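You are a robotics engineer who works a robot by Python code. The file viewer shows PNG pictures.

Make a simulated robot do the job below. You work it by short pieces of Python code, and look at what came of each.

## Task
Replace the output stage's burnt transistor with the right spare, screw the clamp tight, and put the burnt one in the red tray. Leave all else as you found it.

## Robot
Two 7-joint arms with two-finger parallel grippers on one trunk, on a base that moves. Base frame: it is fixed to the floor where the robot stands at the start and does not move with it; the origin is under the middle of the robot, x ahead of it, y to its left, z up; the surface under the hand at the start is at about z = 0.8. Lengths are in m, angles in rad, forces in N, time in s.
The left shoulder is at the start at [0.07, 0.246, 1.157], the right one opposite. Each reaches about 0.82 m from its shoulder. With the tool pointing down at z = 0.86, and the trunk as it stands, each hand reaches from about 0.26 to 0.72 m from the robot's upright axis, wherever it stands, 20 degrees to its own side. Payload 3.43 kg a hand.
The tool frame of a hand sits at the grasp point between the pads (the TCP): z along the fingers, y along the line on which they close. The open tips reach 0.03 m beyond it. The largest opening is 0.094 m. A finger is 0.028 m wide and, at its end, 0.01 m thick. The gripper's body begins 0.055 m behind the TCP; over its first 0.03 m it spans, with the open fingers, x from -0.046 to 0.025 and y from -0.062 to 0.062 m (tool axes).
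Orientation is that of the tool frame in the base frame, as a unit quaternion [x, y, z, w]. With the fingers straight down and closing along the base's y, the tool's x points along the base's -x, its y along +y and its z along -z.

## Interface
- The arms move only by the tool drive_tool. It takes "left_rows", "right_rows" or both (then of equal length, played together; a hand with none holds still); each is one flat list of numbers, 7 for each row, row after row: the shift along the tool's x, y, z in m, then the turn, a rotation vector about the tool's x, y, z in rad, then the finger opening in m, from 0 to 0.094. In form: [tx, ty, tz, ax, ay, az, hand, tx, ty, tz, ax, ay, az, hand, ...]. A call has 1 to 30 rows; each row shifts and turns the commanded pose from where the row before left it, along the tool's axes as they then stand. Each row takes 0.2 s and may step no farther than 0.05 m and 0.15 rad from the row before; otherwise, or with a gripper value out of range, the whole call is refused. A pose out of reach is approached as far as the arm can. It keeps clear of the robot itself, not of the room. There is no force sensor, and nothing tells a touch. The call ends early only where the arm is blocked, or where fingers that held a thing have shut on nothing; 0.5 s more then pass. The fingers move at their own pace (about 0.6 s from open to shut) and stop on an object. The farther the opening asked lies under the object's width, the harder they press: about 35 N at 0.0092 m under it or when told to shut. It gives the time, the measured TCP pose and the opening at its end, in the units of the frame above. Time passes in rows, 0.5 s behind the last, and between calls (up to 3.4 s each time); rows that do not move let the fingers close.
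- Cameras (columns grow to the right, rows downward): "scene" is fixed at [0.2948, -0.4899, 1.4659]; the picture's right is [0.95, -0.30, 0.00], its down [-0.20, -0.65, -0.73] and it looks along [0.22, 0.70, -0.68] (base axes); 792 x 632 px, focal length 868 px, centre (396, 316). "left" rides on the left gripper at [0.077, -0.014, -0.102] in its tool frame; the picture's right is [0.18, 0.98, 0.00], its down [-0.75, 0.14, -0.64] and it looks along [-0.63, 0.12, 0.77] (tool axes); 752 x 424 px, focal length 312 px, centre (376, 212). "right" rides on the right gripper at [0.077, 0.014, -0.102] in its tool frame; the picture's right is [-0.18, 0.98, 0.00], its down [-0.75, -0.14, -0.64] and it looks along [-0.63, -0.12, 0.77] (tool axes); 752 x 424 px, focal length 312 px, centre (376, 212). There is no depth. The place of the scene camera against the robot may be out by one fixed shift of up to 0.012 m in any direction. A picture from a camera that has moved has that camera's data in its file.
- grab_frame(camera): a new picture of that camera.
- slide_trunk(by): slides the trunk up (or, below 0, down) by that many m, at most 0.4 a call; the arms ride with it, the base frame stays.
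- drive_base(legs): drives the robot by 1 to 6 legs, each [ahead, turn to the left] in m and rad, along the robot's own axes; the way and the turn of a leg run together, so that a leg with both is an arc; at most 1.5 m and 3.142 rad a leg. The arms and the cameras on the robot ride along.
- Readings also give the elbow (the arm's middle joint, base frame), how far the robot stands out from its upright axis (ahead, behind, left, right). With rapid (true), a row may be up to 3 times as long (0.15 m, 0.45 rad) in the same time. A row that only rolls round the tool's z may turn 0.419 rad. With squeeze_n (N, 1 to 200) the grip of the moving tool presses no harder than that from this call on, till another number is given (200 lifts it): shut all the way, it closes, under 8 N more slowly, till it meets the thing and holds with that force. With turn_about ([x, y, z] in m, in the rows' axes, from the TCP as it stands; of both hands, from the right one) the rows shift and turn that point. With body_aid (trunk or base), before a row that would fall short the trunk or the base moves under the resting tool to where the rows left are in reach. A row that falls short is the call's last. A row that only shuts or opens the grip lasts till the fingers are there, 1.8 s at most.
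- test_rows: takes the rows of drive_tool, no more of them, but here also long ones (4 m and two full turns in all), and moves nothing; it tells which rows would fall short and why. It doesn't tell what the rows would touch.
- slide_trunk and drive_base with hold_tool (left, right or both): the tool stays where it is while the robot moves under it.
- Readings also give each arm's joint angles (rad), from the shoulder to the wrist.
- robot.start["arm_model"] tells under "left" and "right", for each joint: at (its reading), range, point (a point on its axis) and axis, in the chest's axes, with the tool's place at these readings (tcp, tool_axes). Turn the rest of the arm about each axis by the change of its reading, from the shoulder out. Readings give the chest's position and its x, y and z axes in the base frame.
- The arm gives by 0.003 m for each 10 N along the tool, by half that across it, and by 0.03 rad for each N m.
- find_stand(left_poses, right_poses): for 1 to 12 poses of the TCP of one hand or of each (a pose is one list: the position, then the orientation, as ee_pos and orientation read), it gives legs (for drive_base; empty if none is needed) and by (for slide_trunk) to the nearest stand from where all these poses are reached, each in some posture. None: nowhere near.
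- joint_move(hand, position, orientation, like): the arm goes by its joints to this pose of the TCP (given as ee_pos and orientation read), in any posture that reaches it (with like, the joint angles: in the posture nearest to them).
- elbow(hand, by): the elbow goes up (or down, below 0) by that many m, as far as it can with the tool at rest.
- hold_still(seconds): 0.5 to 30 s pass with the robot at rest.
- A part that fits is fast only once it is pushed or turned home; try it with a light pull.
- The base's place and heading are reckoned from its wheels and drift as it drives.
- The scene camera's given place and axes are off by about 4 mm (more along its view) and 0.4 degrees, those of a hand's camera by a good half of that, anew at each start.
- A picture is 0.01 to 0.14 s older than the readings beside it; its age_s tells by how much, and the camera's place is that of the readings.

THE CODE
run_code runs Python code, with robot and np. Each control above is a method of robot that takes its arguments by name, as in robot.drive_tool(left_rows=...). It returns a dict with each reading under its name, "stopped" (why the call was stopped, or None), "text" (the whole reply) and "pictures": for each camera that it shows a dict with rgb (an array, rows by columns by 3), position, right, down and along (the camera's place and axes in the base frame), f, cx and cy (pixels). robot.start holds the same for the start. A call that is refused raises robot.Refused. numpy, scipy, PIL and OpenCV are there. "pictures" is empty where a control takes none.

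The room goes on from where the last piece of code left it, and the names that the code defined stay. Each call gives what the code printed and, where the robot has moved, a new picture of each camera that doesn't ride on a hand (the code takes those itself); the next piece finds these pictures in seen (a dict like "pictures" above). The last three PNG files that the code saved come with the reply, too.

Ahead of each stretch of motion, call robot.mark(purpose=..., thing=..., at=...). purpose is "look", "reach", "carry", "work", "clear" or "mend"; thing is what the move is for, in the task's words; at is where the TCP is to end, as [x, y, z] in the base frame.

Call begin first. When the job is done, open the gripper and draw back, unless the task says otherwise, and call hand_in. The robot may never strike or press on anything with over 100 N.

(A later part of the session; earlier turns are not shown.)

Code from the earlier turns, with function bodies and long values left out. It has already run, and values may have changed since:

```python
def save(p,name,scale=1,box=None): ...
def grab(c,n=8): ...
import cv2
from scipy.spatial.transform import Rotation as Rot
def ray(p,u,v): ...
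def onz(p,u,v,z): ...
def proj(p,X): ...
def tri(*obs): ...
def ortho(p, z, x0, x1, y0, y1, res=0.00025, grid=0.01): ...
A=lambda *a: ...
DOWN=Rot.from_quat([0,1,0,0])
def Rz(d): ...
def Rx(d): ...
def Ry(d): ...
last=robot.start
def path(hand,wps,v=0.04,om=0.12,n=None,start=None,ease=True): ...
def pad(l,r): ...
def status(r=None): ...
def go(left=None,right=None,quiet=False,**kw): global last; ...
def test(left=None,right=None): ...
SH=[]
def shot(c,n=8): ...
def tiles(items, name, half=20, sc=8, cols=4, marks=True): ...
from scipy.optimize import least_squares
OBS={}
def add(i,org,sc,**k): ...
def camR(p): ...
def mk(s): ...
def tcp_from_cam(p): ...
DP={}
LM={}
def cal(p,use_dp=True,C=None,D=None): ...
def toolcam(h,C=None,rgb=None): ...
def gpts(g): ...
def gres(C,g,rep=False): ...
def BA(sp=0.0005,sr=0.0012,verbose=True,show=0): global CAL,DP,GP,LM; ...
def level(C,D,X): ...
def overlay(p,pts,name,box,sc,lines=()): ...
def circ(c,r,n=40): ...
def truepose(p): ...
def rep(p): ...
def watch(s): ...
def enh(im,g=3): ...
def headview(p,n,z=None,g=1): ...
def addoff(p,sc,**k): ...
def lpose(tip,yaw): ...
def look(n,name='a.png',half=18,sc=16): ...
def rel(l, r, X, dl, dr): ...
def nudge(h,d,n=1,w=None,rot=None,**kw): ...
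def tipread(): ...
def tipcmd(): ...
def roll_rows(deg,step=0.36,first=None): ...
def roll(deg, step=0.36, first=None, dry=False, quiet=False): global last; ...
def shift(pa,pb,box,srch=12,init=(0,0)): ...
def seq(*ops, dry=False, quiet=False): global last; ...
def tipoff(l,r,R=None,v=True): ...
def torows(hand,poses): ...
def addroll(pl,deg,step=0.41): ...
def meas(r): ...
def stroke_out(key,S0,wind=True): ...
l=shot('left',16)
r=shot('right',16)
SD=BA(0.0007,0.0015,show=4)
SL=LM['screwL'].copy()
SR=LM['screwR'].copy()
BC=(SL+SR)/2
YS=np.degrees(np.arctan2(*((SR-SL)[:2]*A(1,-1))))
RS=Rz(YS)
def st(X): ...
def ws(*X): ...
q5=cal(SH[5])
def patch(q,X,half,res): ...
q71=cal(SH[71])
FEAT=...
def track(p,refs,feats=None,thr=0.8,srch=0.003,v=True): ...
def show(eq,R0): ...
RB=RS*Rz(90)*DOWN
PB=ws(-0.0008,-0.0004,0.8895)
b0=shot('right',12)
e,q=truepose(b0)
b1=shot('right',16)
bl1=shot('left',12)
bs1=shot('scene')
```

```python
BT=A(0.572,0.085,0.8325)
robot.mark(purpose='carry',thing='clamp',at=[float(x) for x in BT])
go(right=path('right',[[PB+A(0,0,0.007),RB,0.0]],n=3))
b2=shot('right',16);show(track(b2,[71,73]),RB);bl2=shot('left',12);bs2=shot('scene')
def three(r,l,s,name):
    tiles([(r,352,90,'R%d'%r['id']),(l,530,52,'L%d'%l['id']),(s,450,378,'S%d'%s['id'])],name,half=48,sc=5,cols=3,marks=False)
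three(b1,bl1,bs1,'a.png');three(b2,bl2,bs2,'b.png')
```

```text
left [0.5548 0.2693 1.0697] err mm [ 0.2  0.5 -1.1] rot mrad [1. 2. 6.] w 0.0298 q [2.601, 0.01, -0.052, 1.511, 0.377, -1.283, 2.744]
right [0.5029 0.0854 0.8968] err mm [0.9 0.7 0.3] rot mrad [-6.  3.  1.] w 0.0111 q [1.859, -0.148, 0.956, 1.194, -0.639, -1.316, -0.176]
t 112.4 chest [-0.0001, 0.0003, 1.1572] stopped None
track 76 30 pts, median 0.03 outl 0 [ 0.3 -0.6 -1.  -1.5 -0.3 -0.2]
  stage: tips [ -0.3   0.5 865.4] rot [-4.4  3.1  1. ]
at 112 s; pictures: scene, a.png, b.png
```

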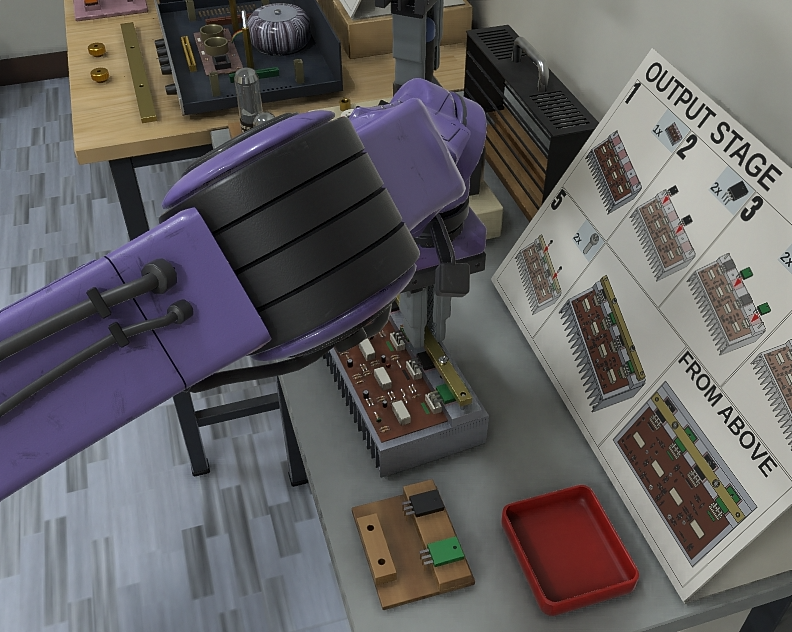

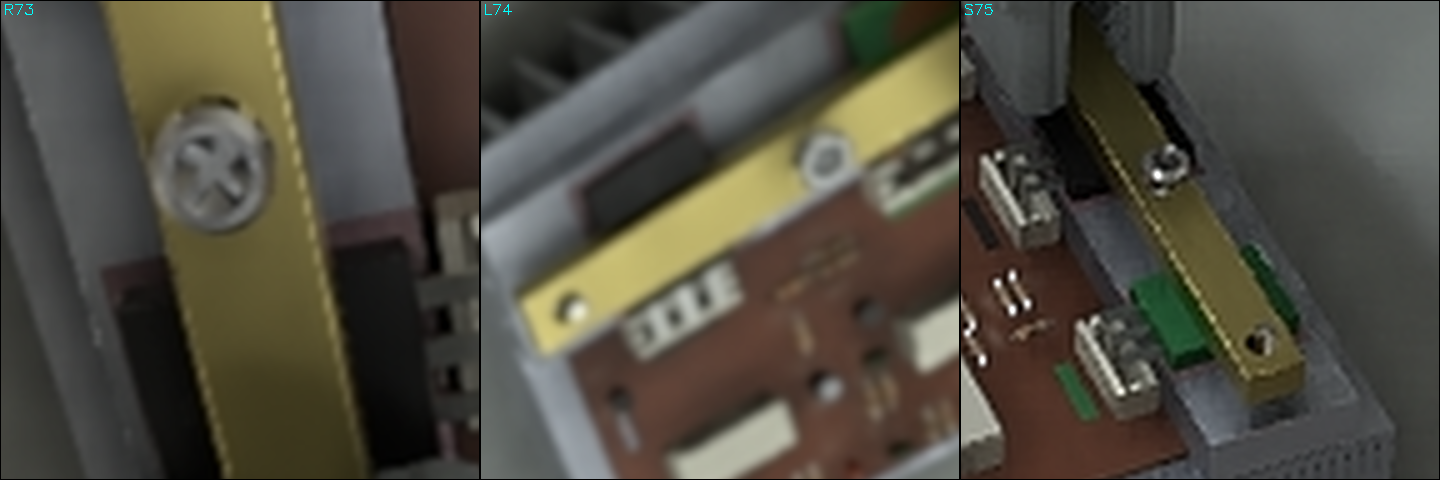

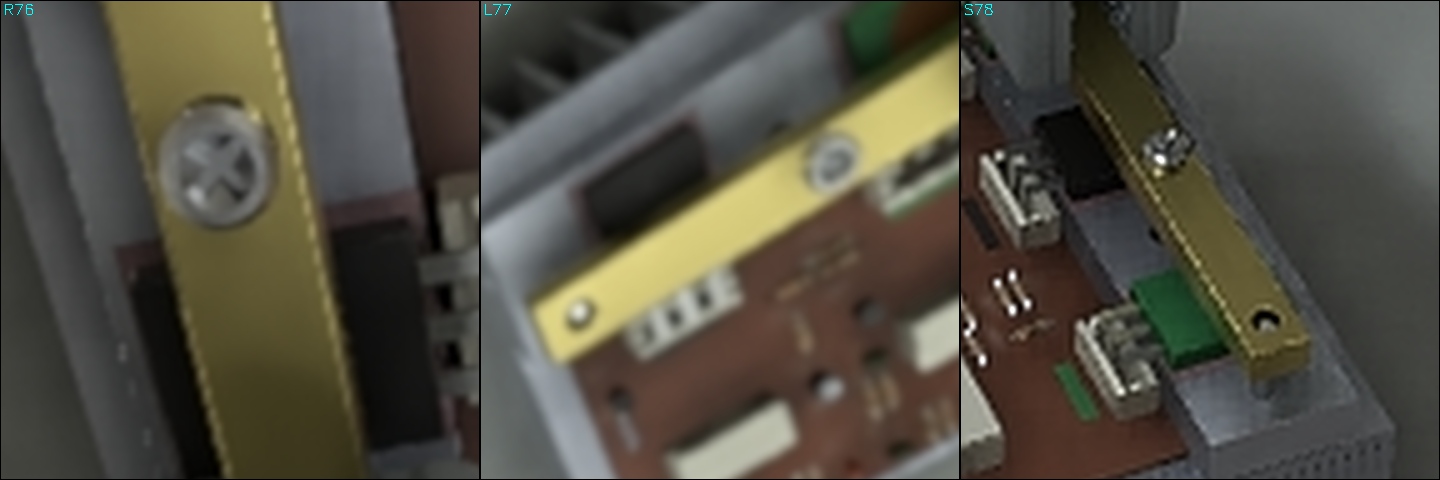

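```python
go(right=path('right',[[PB+A(0,0,0.018),RB,0.0]],n=2),quiet=True)
b3=shot('right',16);show(track(b3,[71,73]),RB);bl3=shot('left',12);bs3=shot('scene');three(b3,bl3,bs3,'a.png')
BT=A(0.568,0.085,0.8335)
pr=path('right',[[PB+A(0.015,0,0.028),RB,0.0],[BT+A(-0.006,0,0.065),RB,0.0],[BT+A(0,0,0.011),RB,0.0]],v=0.02)
test(right=pr+[[BT,RB,0]])
for p_ in pr: print(st(p_[0]),end=' ')
```

```text
track 79 29 pts, median 0.03 outl 1 [-0.1 -1.1 -0.8 -0.7 -0.1 -0.2]
  stage: tips [ -1.    1.3 876.9] rot [-2.2  4.7 -0.1]
every row is in reach
[ 0.0059 -0.001   0.9138] [ 0.0204 -0.0023  0.917 ] [ 0.0408 -0.0039  0.9113] [ 0.0566 -0.0052  0.902 ] [ 0.0612 -0.0056  0.8906] [ 0.0636 -0.0058  0.8739] [ 0.0648 -0.0059  0.855 ] [ 0.065  -0.0059  0.8445]
at 113 s; pictures: scene, a.png
```

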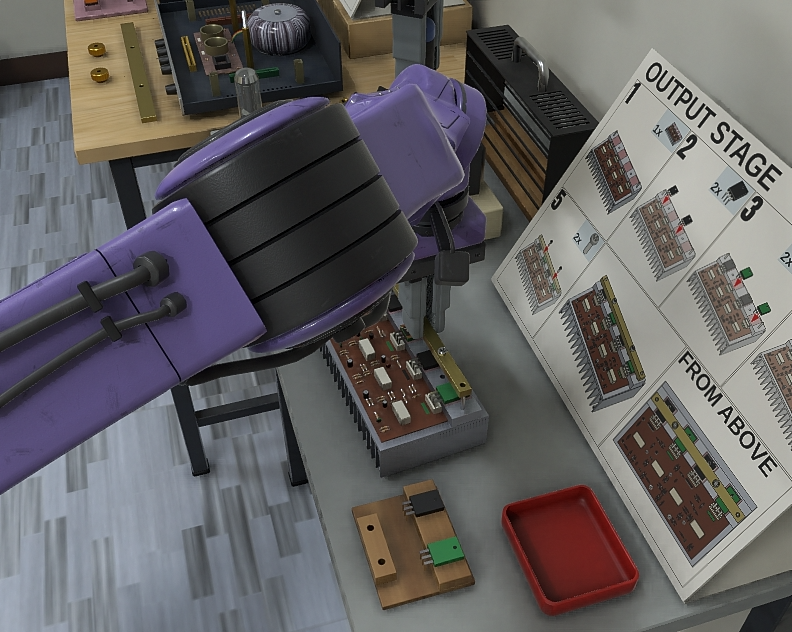

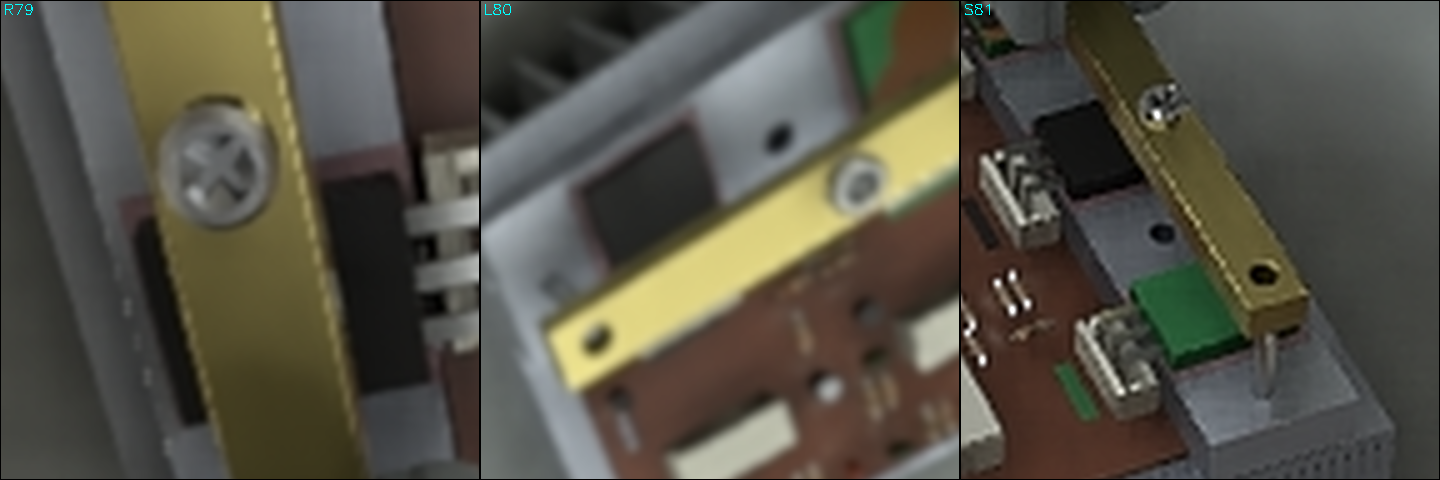

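```python
go(right=pr+[[BT+A(0,0,z),RB,0.0] for z in (0.007,0.004,0.002)])
b4=shot('right',16);show(track(b4,[71,4,5]),RB);s=shot('scene');l=shot('left',12)
save(b4,'a.png',2);save(s,'b.png',5,(420,300,580,450))
```

```text
left [0.5548 0.2692 1.0697] err mm [ 0.2  0.4 -1.1] rot mrad [1. 2. 6.] w 0.0298 q [2.601, 0.01, -0.052, 1.511, 0.377, -1.283, 2.744]
right [0.5672 0.0853 0.8363] err mm [-0.8  0.3  0.8] rot mrad [-6.  3.  1.] w 0.0111 q [1.564, -0.326, 0.885, 0.62, -0.586, -1.412, -0.424]
t 115.9 chest [-0.0001, 0.0002, 1.1572] stopped None
track 82 16 pts, median 0.34 outl 3 [ 0.2 -0.2 -0.7 -1.4 -2.4  0.3]
  stage: tips [ 64.3  -5.2 805.1] rot [-3.1  1.2  0.2]
at 116 s; pictures: scene, a.png, b.png
```

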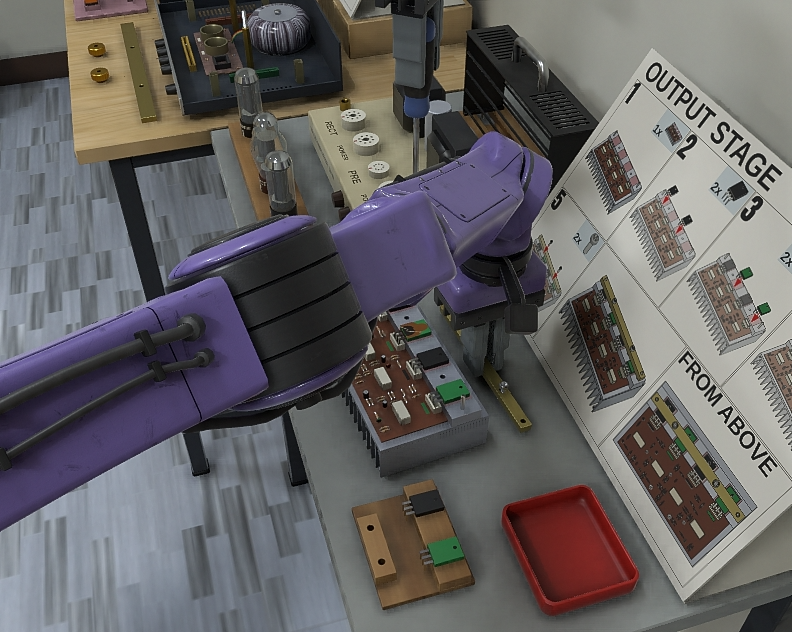

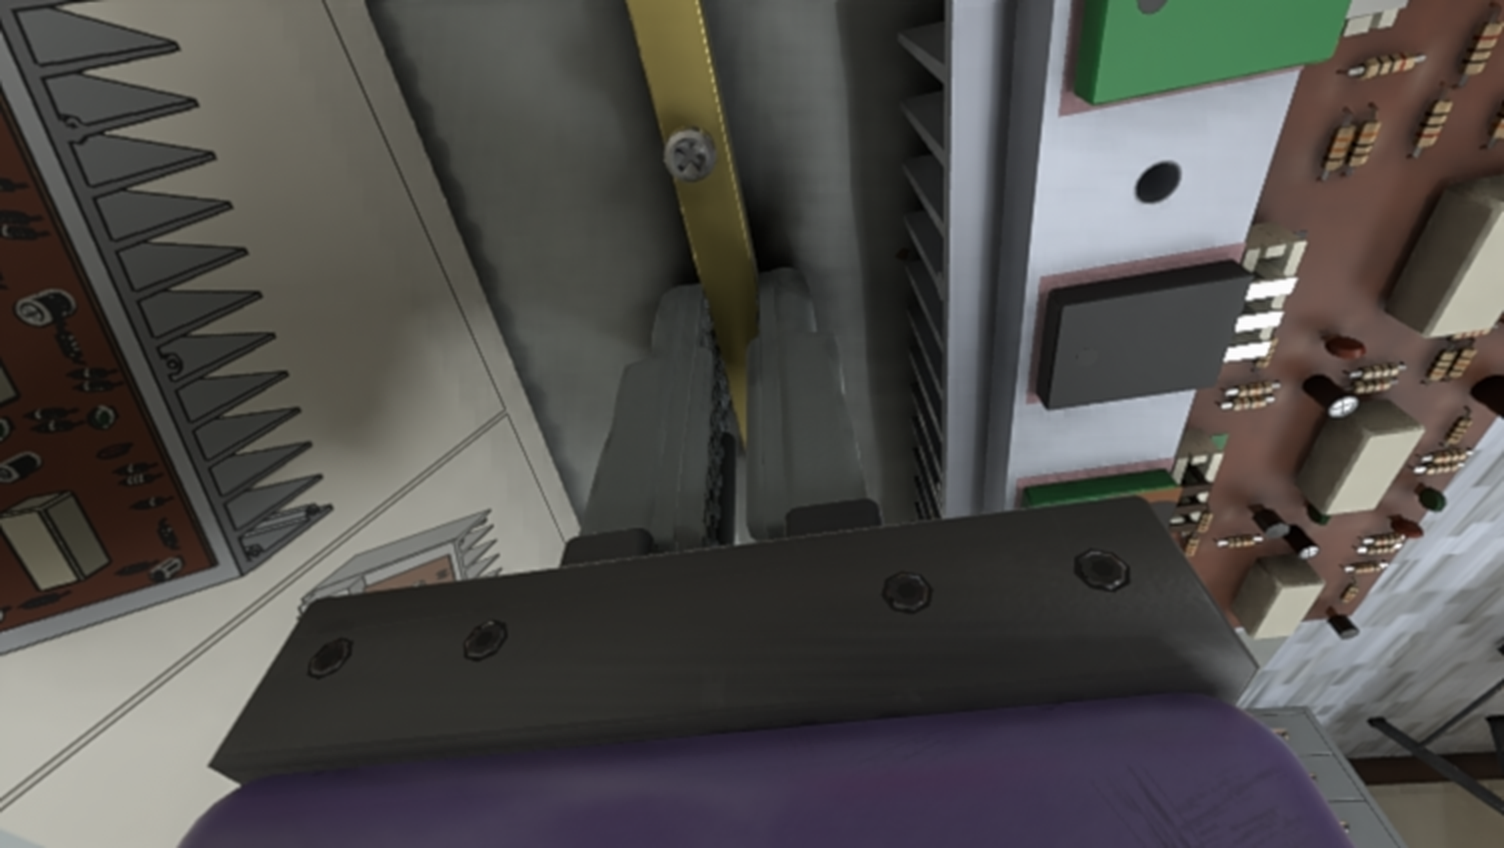

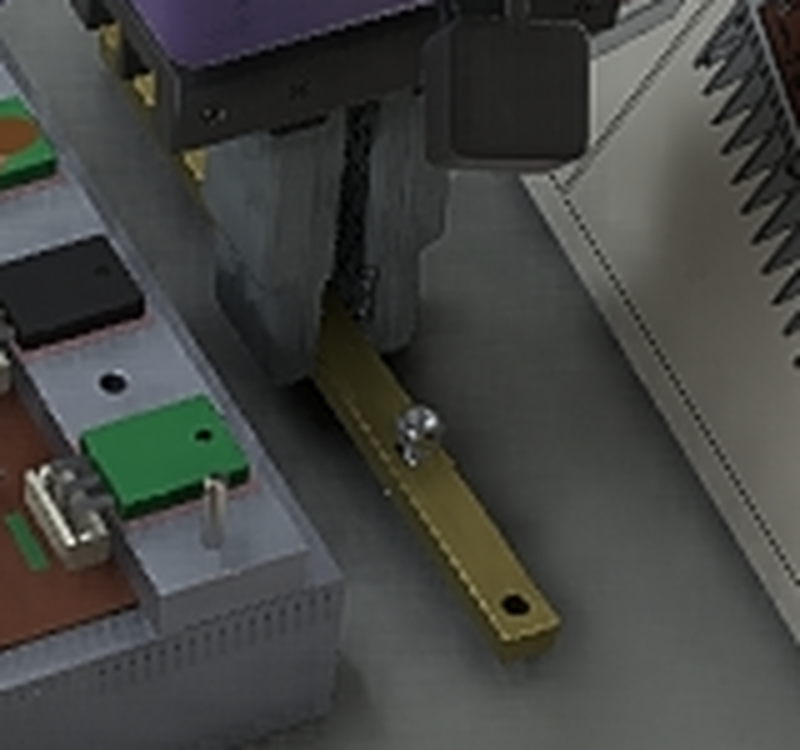

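```python
BT=BT+A(0,0,-0.0012)
go(right=[[BT+A(0,0,0.001),RB,0.0],[BT,RB,0.0]],quiet=True)
b5=shot('right',12);show(track(b5,[82]),RB)
robot.mark(purpose='clear',thing='clamp',at=[float(x) for x in BT])
go(right=[[BT,RB,0.024]])
b6=shot('right',16);show(track(b6,[82]),RB);bs6=shot('scene')
print(b5['id'],b6['id'])
tiles([(p,352,90,p['id']) for p in (b4,b5,b6)],'a.png',half=60,sc=4,cols=3,marks=False)
RT=RS*DOWN;T2=ws(-0.0005,0.021,0.8825)
pr=path('right',[[BT+A(0,0,0.035),RB,0.026],[BT+A(-0.012,0.004,0.078),Rz(-22)*RB,0.03],[T2+A(0,0,0.025),RT,0.031]],v=0.03)
test(right=pr)
for p_ in pr: print(st(p_[0]),end=' ')
```

```text
track 85 18 pts, median 0.09 outl 0 [ 0.1 -0.4 -0.3 -0.9 -2.3  1.1]
  stage: tips [ 65.   -5.1 802.3] rot [-3.1  1.4 -0.6]
left [0.5548 0.2694 1.0697] err mm [ 0.2  0.6 -1.1] rot mrad [1. 2. 6.] w 0.0298 q [2.601, 0.01, -0.052, 1.511, 0.377, -1.283, 2.744]
right [0.5682 0.0849 0.8331] err mm [ 0.2 -0.1  0.8] rot mrad [-6.  3.  1.] w 0.0238 q [1.553, -0.33, 0.881, 0.607, -0.586, -1.41, -0.429]
t 117.3 chest [-0.0001, 0.0004, 1.1572] stopped None
track 86 18 pts, median 0.05 outl 1 [ 0.   0.3 -1.6 -1.1 -2.4 -2.8]
  stage: tips [ 64.4  -4.9 801.6] rot [-3.3  1.3 -0.3]
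85 86
every row is in reach
[ 0.065  -0.0059  0.8456] [ 0.065  -0.0059  0.8672] [ 0.0637 -0.0054  0.8838] [ 0.0604 -0.0039  0.8982] [ 0.0563 -0.0022  0.9078] [ 0.0525 -0.0005  0.9103] [0.0488 0.001  0.9103] [0.0449 0.0026 0.9103] [0.0409 0.0043 0.9102] [0.0366 0.0061 0.9102] [0.0322 0.0079 0.91  ] [0.0276 0.0098 0.9099] [0.0228 0.0117 0.9096] [0.0178 0.0137 0.9093] [0.0126 0.0158 0.9089] [0.0072 0.0179 0.9084] [0.0021 0.02   0.9078] [-0.0005  0.021   0.9075]
at 117 s; pictures: scene, a.png
```

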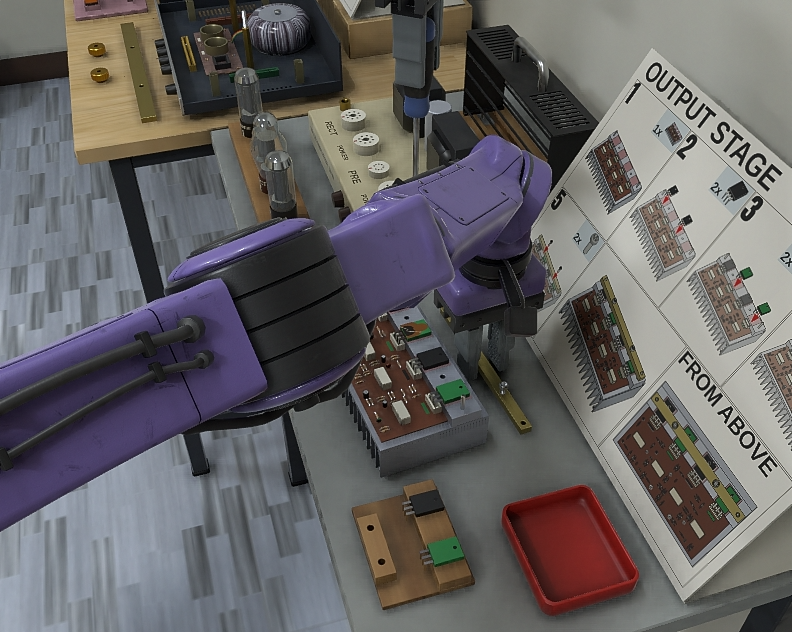

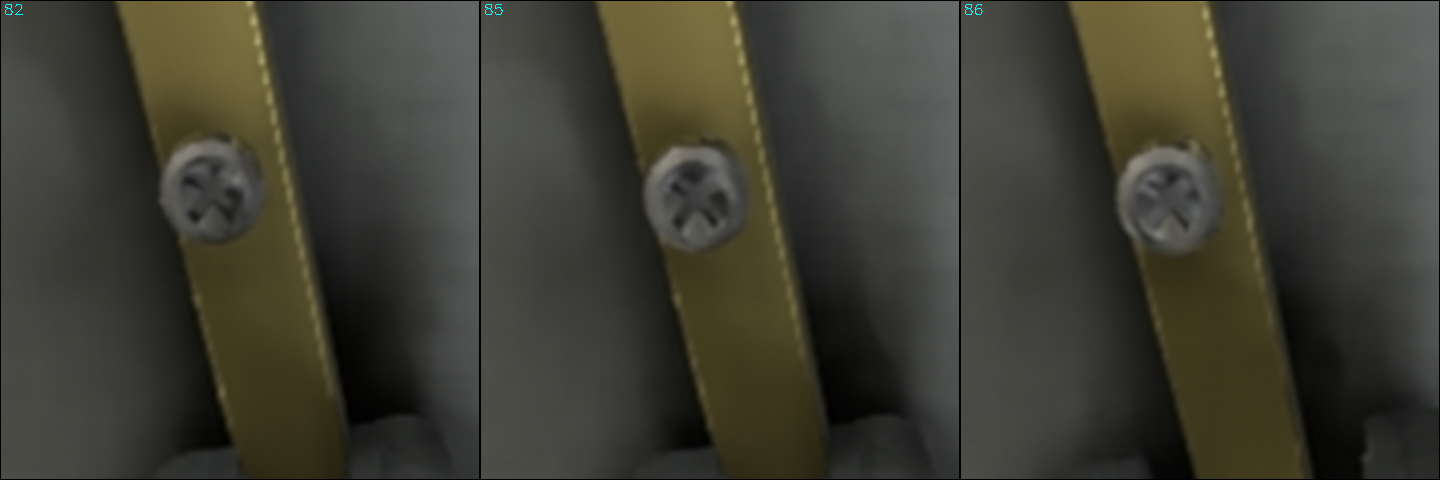

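```python
robot.mark(purpose='reach',thing='burnt transistor',at=[float(x) for x in T2])
go(right=pr)
t0p=shot('right',16);show(track(t0p,[71,3,73],thr=0.7),RT);l=shot('left',8)
overlay(cal(t0p),[LM[n] for n in LM],'a.png',(100,0,640,280),3)
save(l,'b.png',2,(376,0,752,212));print(t0p['id'])
```

```text
left [0.5545 0.2694 1.0698] err mm [-0.1  0.6 -1. ] rot mrad [-0. -0.  6.] w 0.0298 q [2.599, 0.01, -0.052, 1.511, 0.375, -1.281, 2.744]
right [0.4999 0.1061 0.9074] err mm [-0.5  0.  -0.1] rot mrad [-4. -2.  4.] w 0.03 q [1.965, -0.288, 0.81, 1.131, -0.405, -1.248, 1.288]
t 121.3 chest [-0.0001, 0.0014, 1.1578] stopped None
track 88 16 pts, median 0.56 outl 6 [-0.   0.8 -0.4  1.1 -0.  -0.1]
  stage: tips [ -0.8  21.4 876.5] rot [-2.8 -0.1  3.5]
88
at 121 s; pictures: scene, a.png, b.png
```

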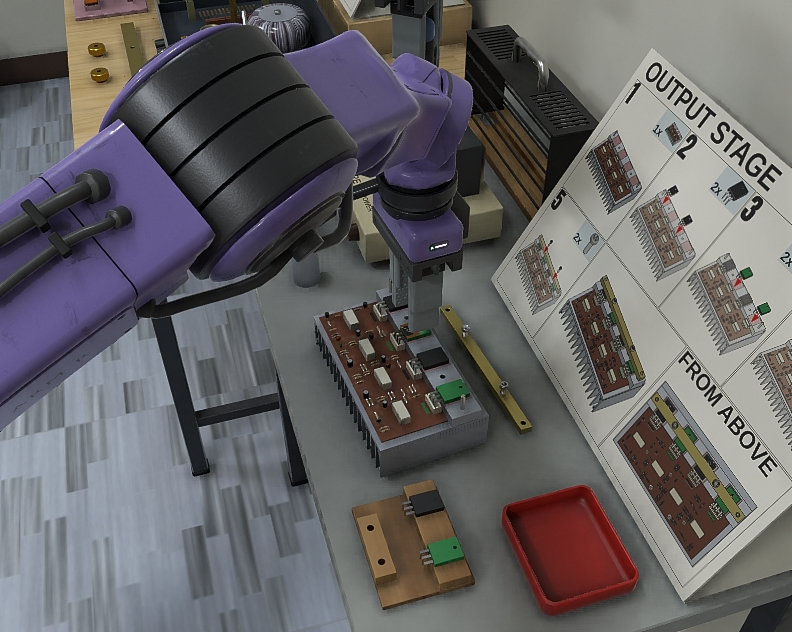

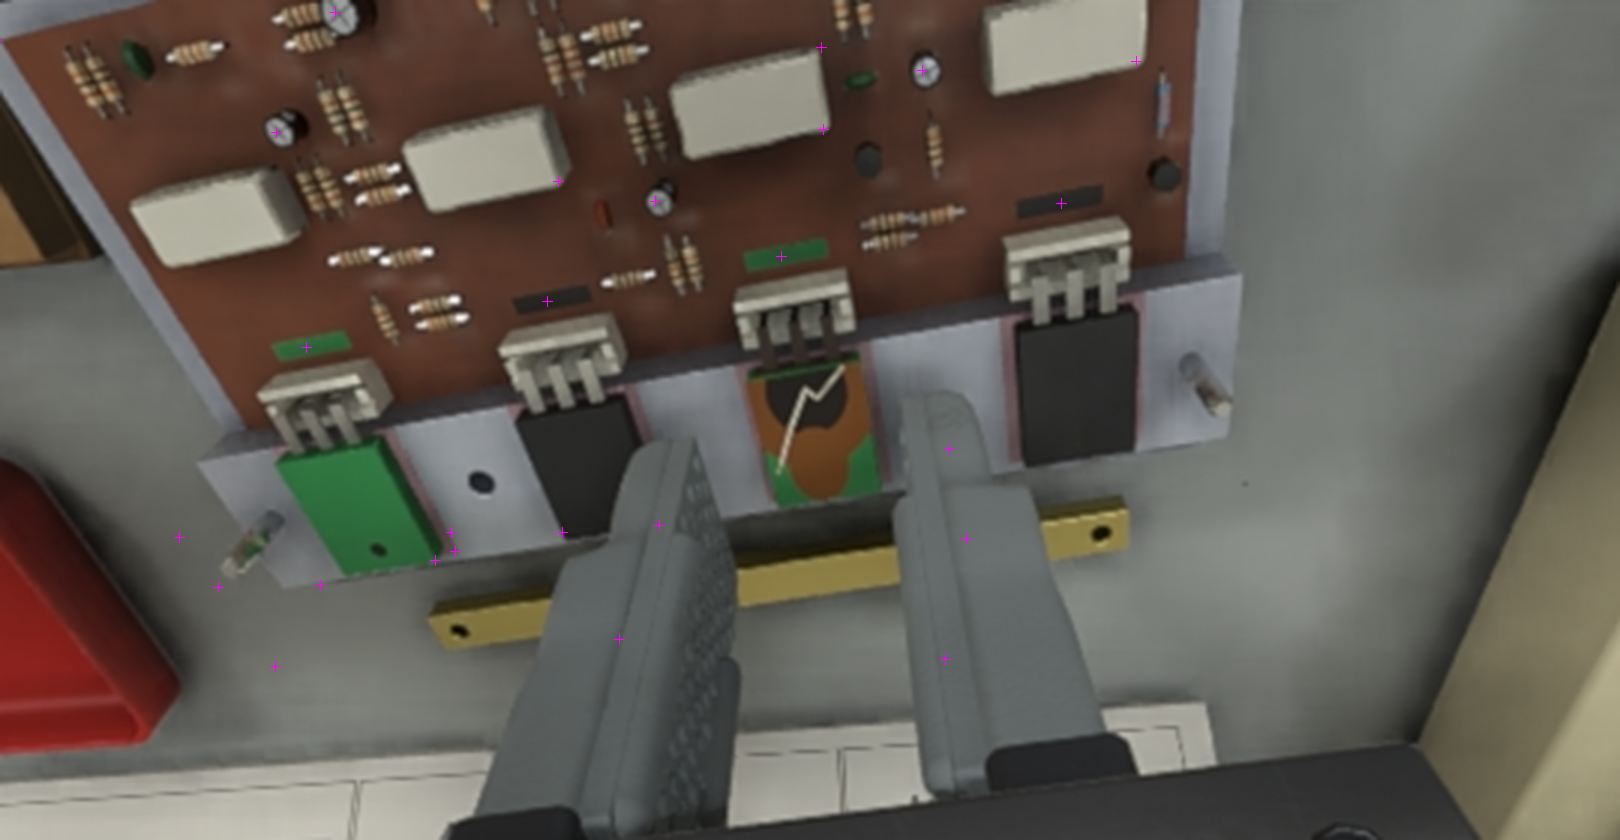

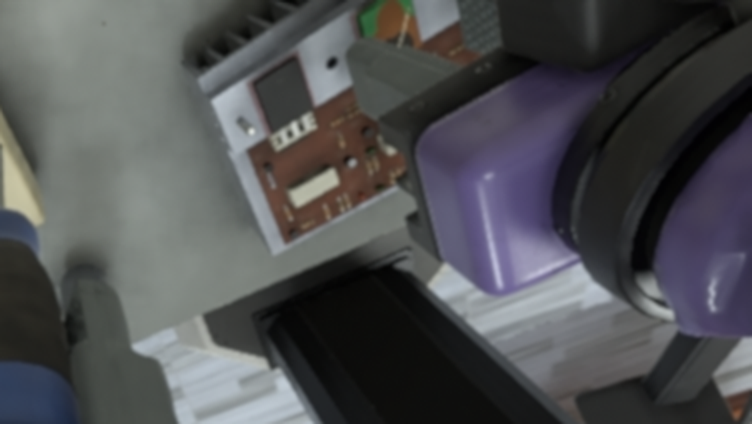

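```python
add(88,(100,0),3,capA=(340,14),capC=(281,131),capD=(659,202),capE=(926,71),gm4=(311,346),bm3=(552,300),gm2=(786,255),bm1=(1060,202),t4FL=(439,560),p4FL=(455,548),p3FR=(563,533),w3LF=(562,184),w2LF=(829,127),w1LF=(1143,62),thR=(481,483))
add(82,(0,0),2,thR=(1158,182),capD=(1343,405),capE=(1309,550),p4FL=(1059,116),p3FR=(1041,278),t3FL=(1049,408),w3LF=(1429,338),w2LF=(1335,515),w2LN=(1381,510))
add(83,(420,300),5,thR=(113,382))
SD=BA(0.0007,0.0015,show=70)
q=cal(t0p)
print(st(LM['thR']),st(LM['screwR']),st(LM['screwL']))
for uv in ((749,372),(861,355),(780,506),(882,491)): print(st(onz(q,100+uv[0]/3,uv[1]/3,0.8565)))
show(truepose(t0p),RT)
def sortho(p,z,x0,x1,y0,y1,res=0.00005,grid=0.005):
    q=dict(cal(p));q['position']=st(q['position'])
    for k in ('right','down','along'): q[k]=RS.inv().apply(q[k])
    return ortho(q,z,x0,x1,y0,y1,res,grid)
save(sortho(t0p,0.8565,-0.032,0.018,-0.004,0.046,0.00007),'a.png')
```

```text
70 left rms 0.11 [] [ 0.  -0.1  0.1 -0.2  0.   0.2]
71 right rms 0.25 [] [-0.1  0.3  0.3  0.3 -0.2  1. ]
82 right rms 0.91 [('capD', array([ 1.2, -0.1])), ('capE', array([1.2, 0. ])), ('w2LF', array([-3. ,  0.2])), ('w2LN', array([-1.4,  0.2]))] [-0.  -0.2 -0.9 -0.6 -1.6 -3.6]
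83 scene rms 0.26 [] 
88 right rms 0.33 [('p4FL', array([1.3, 0.6]))] [-0.1  0.3 -0.   0.1 -0.2  1.6]
scene [ 1.7 -2.5 13.  -7.4 -2.6  0.1] +- [2.  2.2 2.  2.6 2.3 1.8]
left [ 0.   0.6  0.6 -0.1  0.9 -0.2] +- [0.2 0.5 0.6 1.6 1.3 1. ]
right [ 2.3 -1.5  0.8  3.9  0.9  5.5] +- [0.2 0.5 0.6 1.5 1.3 1. ]
[ 0.     -0.044   0.8519] [-0.0001 -0.0439  0.8685] [-0.0001  0.0439  0.8684]
[-0.0143  0.012   0.8565]
[-0.0138  0.0312  0.8565]
[0.0126 0.0115 0.8565]
[0.0129 0.0308 0.8565]
  stage: tips [ -0.9  20.8 876.9] rot [-3.8 -0.2  5.2]
at 121 s; pictures: a.png
```

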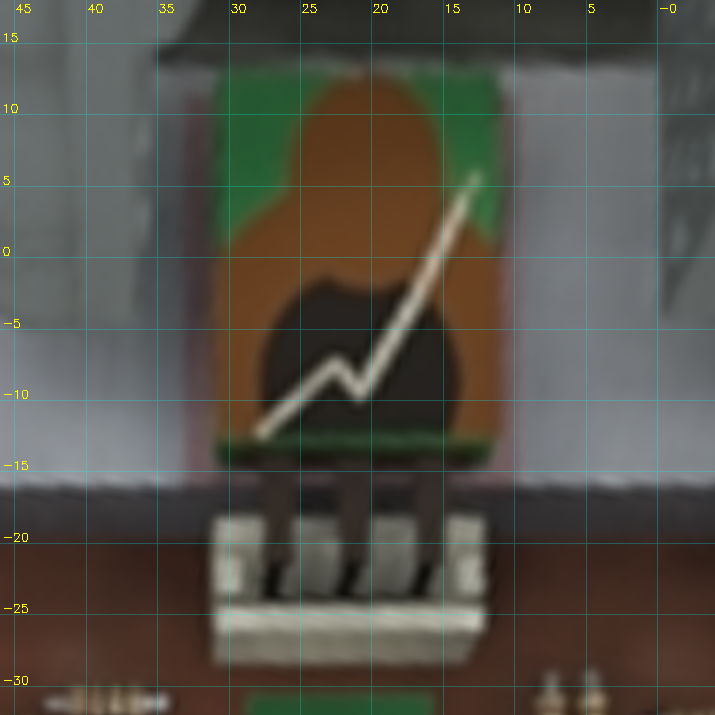

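```python
del OBS[(82,'w2LF')]
RTc=Rot.from_rotvec(RS.apply(A(0.003,0,-0.004)))*RT
PT=ws(-0.0003,0.021,0.883)
go(right=path('right',[[PT,RTc,0.029]],n=3),quiet=True)
t1p=shot('right',12);show(track(t1p,[88]),RT)
e,q=truepose(t1p);assert 0.8515<e[2]-0.03<0.8537
go(right=[[PT,RTc,0.0]],squeeze_n=30)
t2p=shot('right',16);show(track(t2p,[88]),RT);ts2=shot('scene');print(t1p['id'],t2p['id'])
tiles([(p,365,130,p['id']) for p in (t1p,t2p)],'a.png',half=50,sc=7,cols=2,marks=False)
```

```text
track 90 20 pts, median 0.27 outl 1 [-0.5  0.1 -0.2 -0.7  0.   1.2]
  stage: tips [ -0.3  21.6 852.1] rot [ 3.5 -2.7 -2. ]
left [0.5548 0.2693 1.0697] err mm [ 0.2  0.5 -1.1] rot mrad [1. 2. 6.] w 0.0298 q [2.601, 0.01, -0.052, 1.51, 0.377, -1.285, 2.745]
right [0.5011 0.1055 0.8825] err mm [ 0.5 -0.6 -0.5] rot mrad [ 1. -0.  2.] w 0.0188 q [1.908, -0.291, 0.803, 1.115, -0.457, -1.211, 1.293]
t 123.3 chest [0.0005, 0.0001, 1.156] stopped None
track 91 20 pts, median 0.04 outl 0 [-0.4 -0.  -0.3 -0.6  0.   1.2]
  stage: tips [ -0.2  21.1 852.4] rot [ 3.6 -2.1 -2. ]
90 91
at 123 s; pictures: scene, a.png
```

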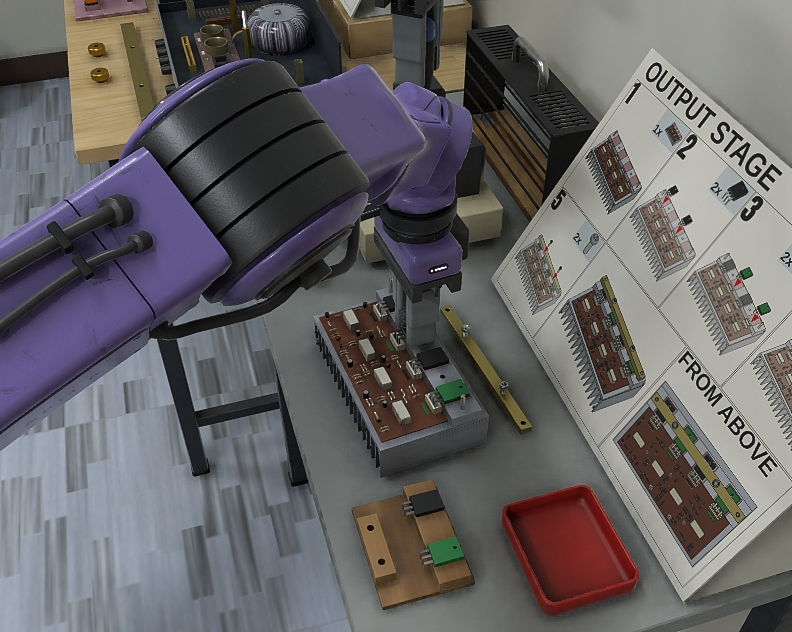

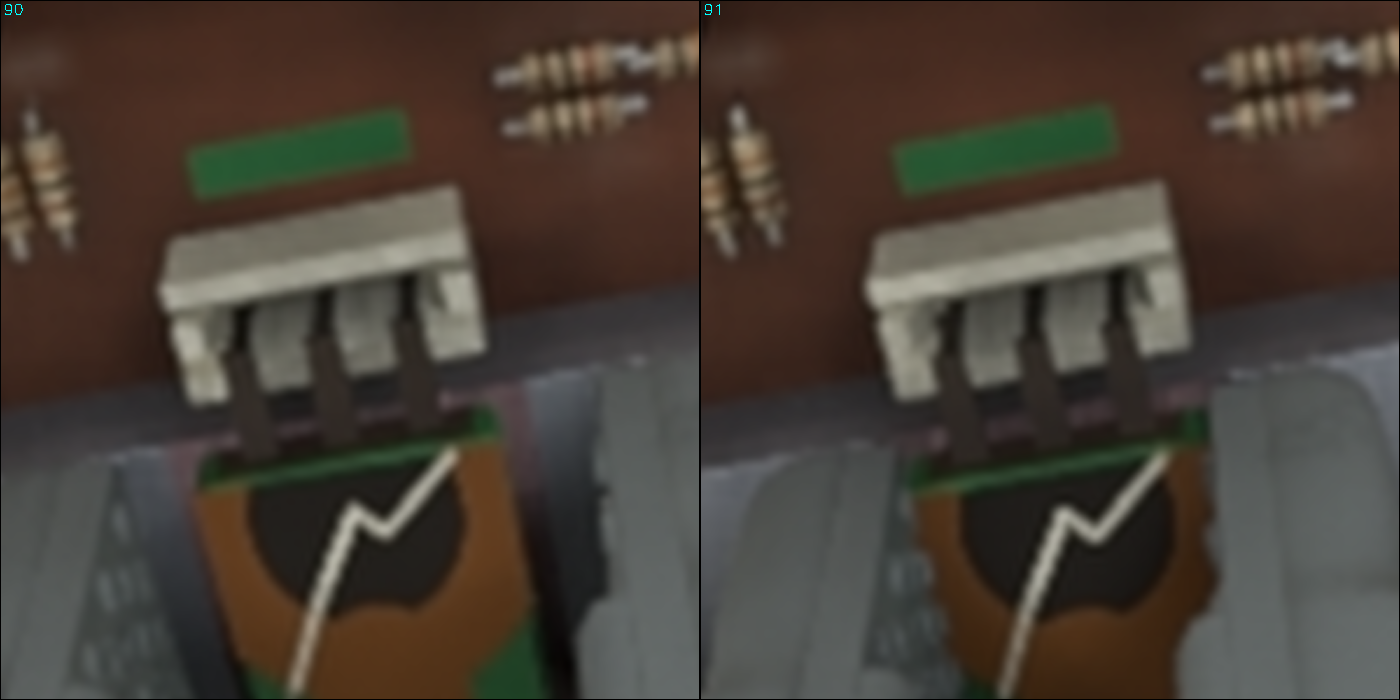

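```python
S=cal(SH[0]);R2=cal(SH[2])
cs=[tri((S,*a_),(R2,b_[0]/2,b_[1]/2)) for a_,b_ in (((503,508),(733,435)),((587,487),(753,520)),((638,578),(619,536)),((549,607),(583,459)))];print(cs)
TR=np.mean([c[0] for c in cs],0);print(TR)
PTR=A(TR[0],TR[1],0.8365)
robot.mark(purpose='carry',thing='burnt transistor',at=[float(x) for x in PTR])
go(right=[[PT+A(0,0,z),RTc,0.0] for z in (0.002,0.005,0.008,0.012,0.015)])
t3p=shot('right',16);show(track(t3p,[88,91]),RT);ts3=shot('scene');print(t3p['id'])
tiles([(p,365,130,p['id']) for p in (t2p,t3p)],'a.png',half=50,sc=7,cols=2,marks=False)
tiles([(p,412,335,p['id']) for p in (ts2,ts3)],'b.png',half=30,sc=9,cols=2,marks=False)
```

```text
[(array([ 0.5167, -0.0919,  0.8199]), [0.001, 0.001]), (array([ 0.5956, -0.094 ,  0.8195]), [0.0001, 0.0001]), (array([ 0.5938, -0.1884,  0.8209]), [0.0007, 0.0007]), (array([ 0.5172, -0.188 ,  0.8198]), [0.002, 0.002])]
[ 0.5558 -0.1406  0.82  ]
left [0.5547 0.2692 1.0698] err mm [ 0.1  0.4 -1. ] rot mrad [1. 2. 6.] w 0.0298 q [2.601, 0.01, -0.052, 1.51, 0.377, -1.285, 2.745]
right [0.5014 0.1055 0.8982] err mm [ 0.8 -0.6  0.2] rot mrad [ 1. -2.  2.] w 0.0188 q [1.941, -0.283, 0.815, 1.127, -0.436, -1.234, 1.299]
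t 124.7 chest [0.0004, 0.0001, 1.156] stopped None
track 93 20 pts, median 0.06 outl 0 [ 0.3 -0.5 -1.5 -0.   0.   2.6]
  stage: tips [ -0.2  21.2 867.1] rot [ 3.9 -1.4 -1.4]
93
at 125 s; pictures: scene, a.png, b.png
```

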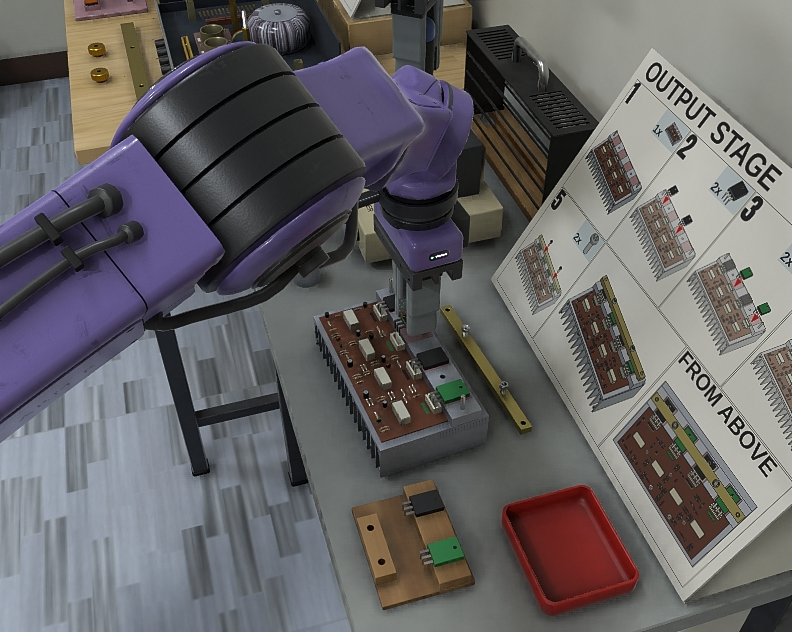

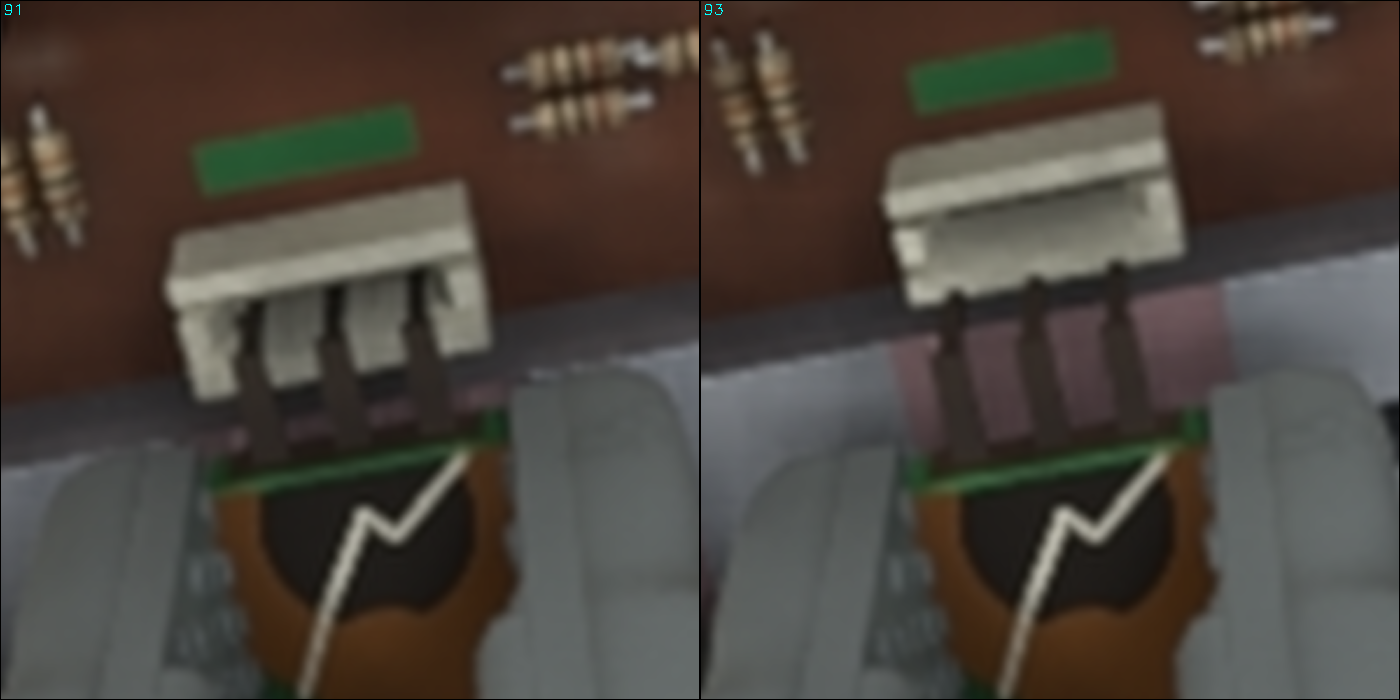

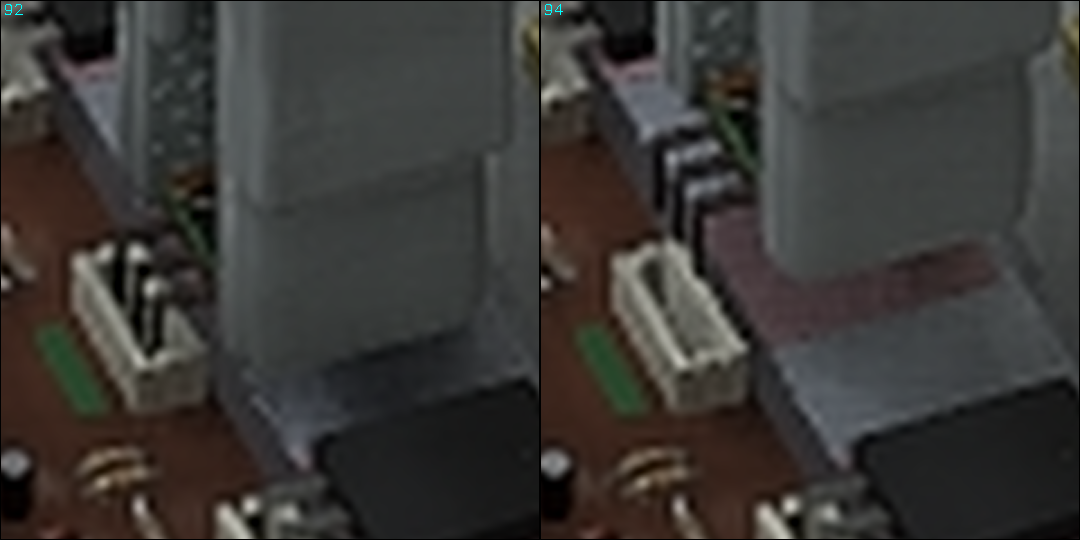

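```python
PTR=A(0.557,-0.138,0.8425)
robot.mark(purpose='carry',thing='burnt transistor',at=[float(x) for x in PTR])
pr=path('right',[[PT+A(0.004,-0.025,0.04),Rz(4)*DOWN,0.0],[A(0.548,-0.11,0.895),DOWN,0.0],[PTR,DOWN,0.0]],v=0.033)
test(right=pr)
for p_ in pr: print(p_[0],end=' ')
go(right=pr)
a=shot('right',8)
assert last['right_width']>0.016
robot.mark(purpose='clear',thing='burnt transistor',at=[float(x) for x in PTR])
go(right=[[PTR,DOWN,0.031]])
b=shot('right',8)
save(np.hstack([a['rgb'],b['rgb']]),'a.png')
print(LM['gh']);save(np.hstack([ortho(cal(SH[i]),LM['gh'][2],0.42,0.48,-0.15,-0.05,0.00015,0.01) for i in (94,2)]),'b.png')
```

```text
every row is in reach
[0.5018 0.0978 0.9094] [0.5048 0.0797 0.923 ] [0.5094 0.0554 0.9224] [0.5152 0.0274 0.9207] [ 0.5217 -0.0025  0.9179] [ 0.5286 -0.0327  0.9141] [ 0.5354 -0.0614  0.9092] [ 0.5417 -0.0868  0.9032] [ 0.5472 -0.1072  0.8963] [ 0.5517 -0.1224  0.8812] [ 0.5553 -0.1334  0.8559] [ 0.557  -0.138   0.8425] left [0.5548 0.2689 1.0699] err mm [ 0.2  0.1 -0.9] rot mrad [ 2. -1.  6.] w 0.0298 q [2.601, 0.01, -0.052, 1.511, 0.377, -1.283, 2.744]
right [ 0.5597 -0.1354  0.8417] err mm [ 2.7  2.6 -0.8] rot mrad [-2.  2.  4.] w 0.0188 q [1.932, 0.239, 0.62, 1.4, -0.658, -1.019, 1.011]
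t 127.5 chest [0.0006, -0.0002, 1.1565] stopped None
left [0.5548 0.2691 1.0697] err mm [ 0.2  0.3 -1.1] rot mrad [1. 2. 6.] w 0.0298 q [2.601, 0.01, -0.052, 1.511, 0.377, -1.283, 2.744]
right [ 0.5597 -0.1353  0.8417] err mm [ 2.7  2.7 -0.8] rot mrad [-4.  0.  4.] w 0.0311 q [1.932, 0.239, 0.62, 1.4, -0.658, -1.018, 1.011]
t 128.0 chest [0.0006, -0.0, 1.1565] stopped None
[ 0.4615 -0.119   0.8238]
at 128 s; pictures: scene, a.png, b.png
```

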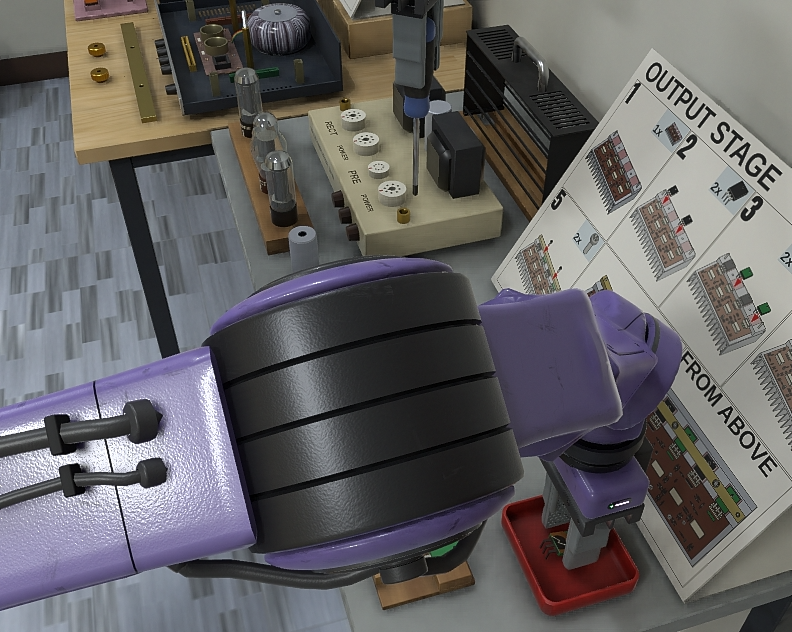

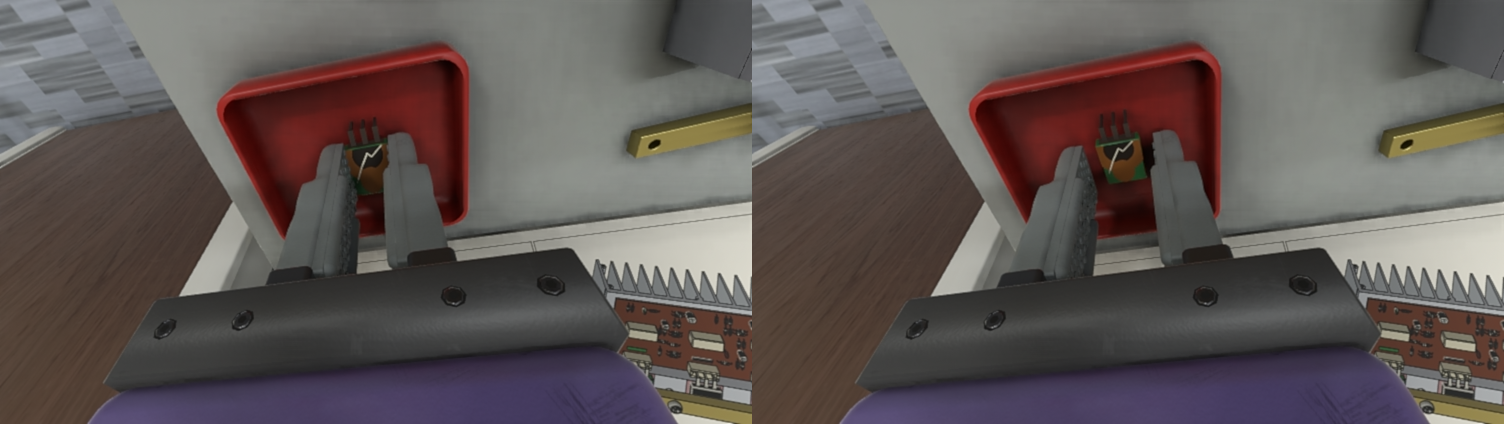

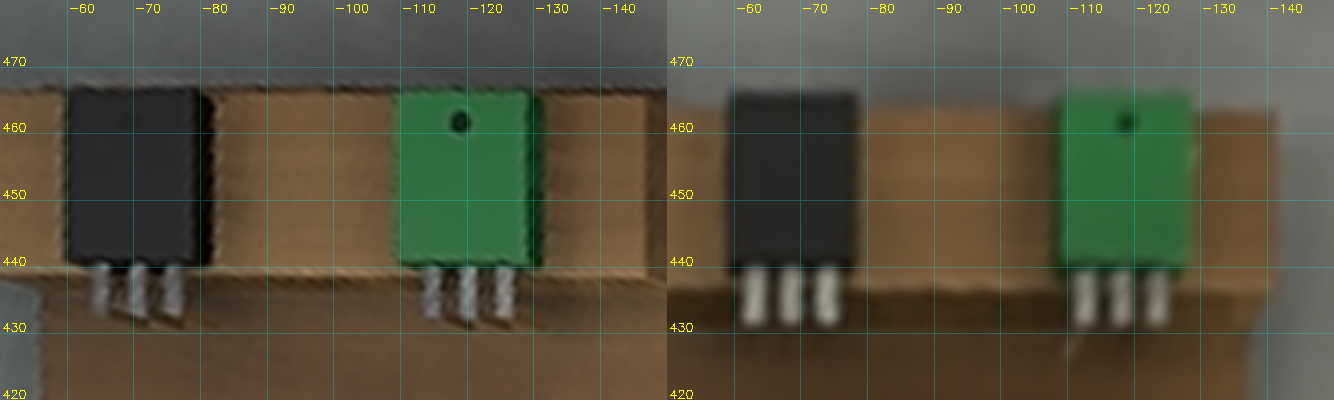

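```python
PS_=A(0.4535,-0.119,0.85)
robot.mark(purpose='reach',thing='green spare transistor',at=[float(x) for x in PS_])
pr=path('right',[[PTR+A(-0.008,0.001,0.027),DOWN,0.031],[A(0.50,-0.127,0.882),DOWN,0.031],[PS_+A(0,0,0.018),DOWN,0.031]],v=0.025)
for p_ in pr: print(p_[0],end=' ')
go(right=pr)
g0=shot('right',16);print(g0['id']);rep(g0)
overlay(cal(g0),[LM[n] for n in LM],'a.png',(230,0,752,280),3);
```

```text
[ 0.5554 -0.1378  0.8547] [ 0.5478 -0.1368  0.8705] [ 0.5287 -0.1329  0.8782] [ 0.5039 -0.1278  0.8819] [ 0.4825 -0.1238  0.8799] [ 0.4631 -0.1205  0.873 ] [ 0.4535 -0.119   0.868 ] left [0.5546 0.2693 1.0698] err mm [ 0.   0.5 -1. ] rot mrad [-0. -0.  6.] w 0.0298 q [2.599, 0.01, -0.052, 1.511, 0.375, -1.279, 2.744]
right [ 0.4556 -0.1188  0.8694] err mm [2.1 0.2 1.4] rot mrad [-4. -4.  4.] w 0.0311 q [2.189, 0.258, 0.559, 1.881, -0.803, -0.834, 1.258]
t 129.9 chest [0.0009, 0.0009, 1.1573] stopped None
97
97 right true-cmd [2.2 1.8 0.9] [-2.4 -3.3  4.2]
at 130 s; pictures: scene, a.png
```

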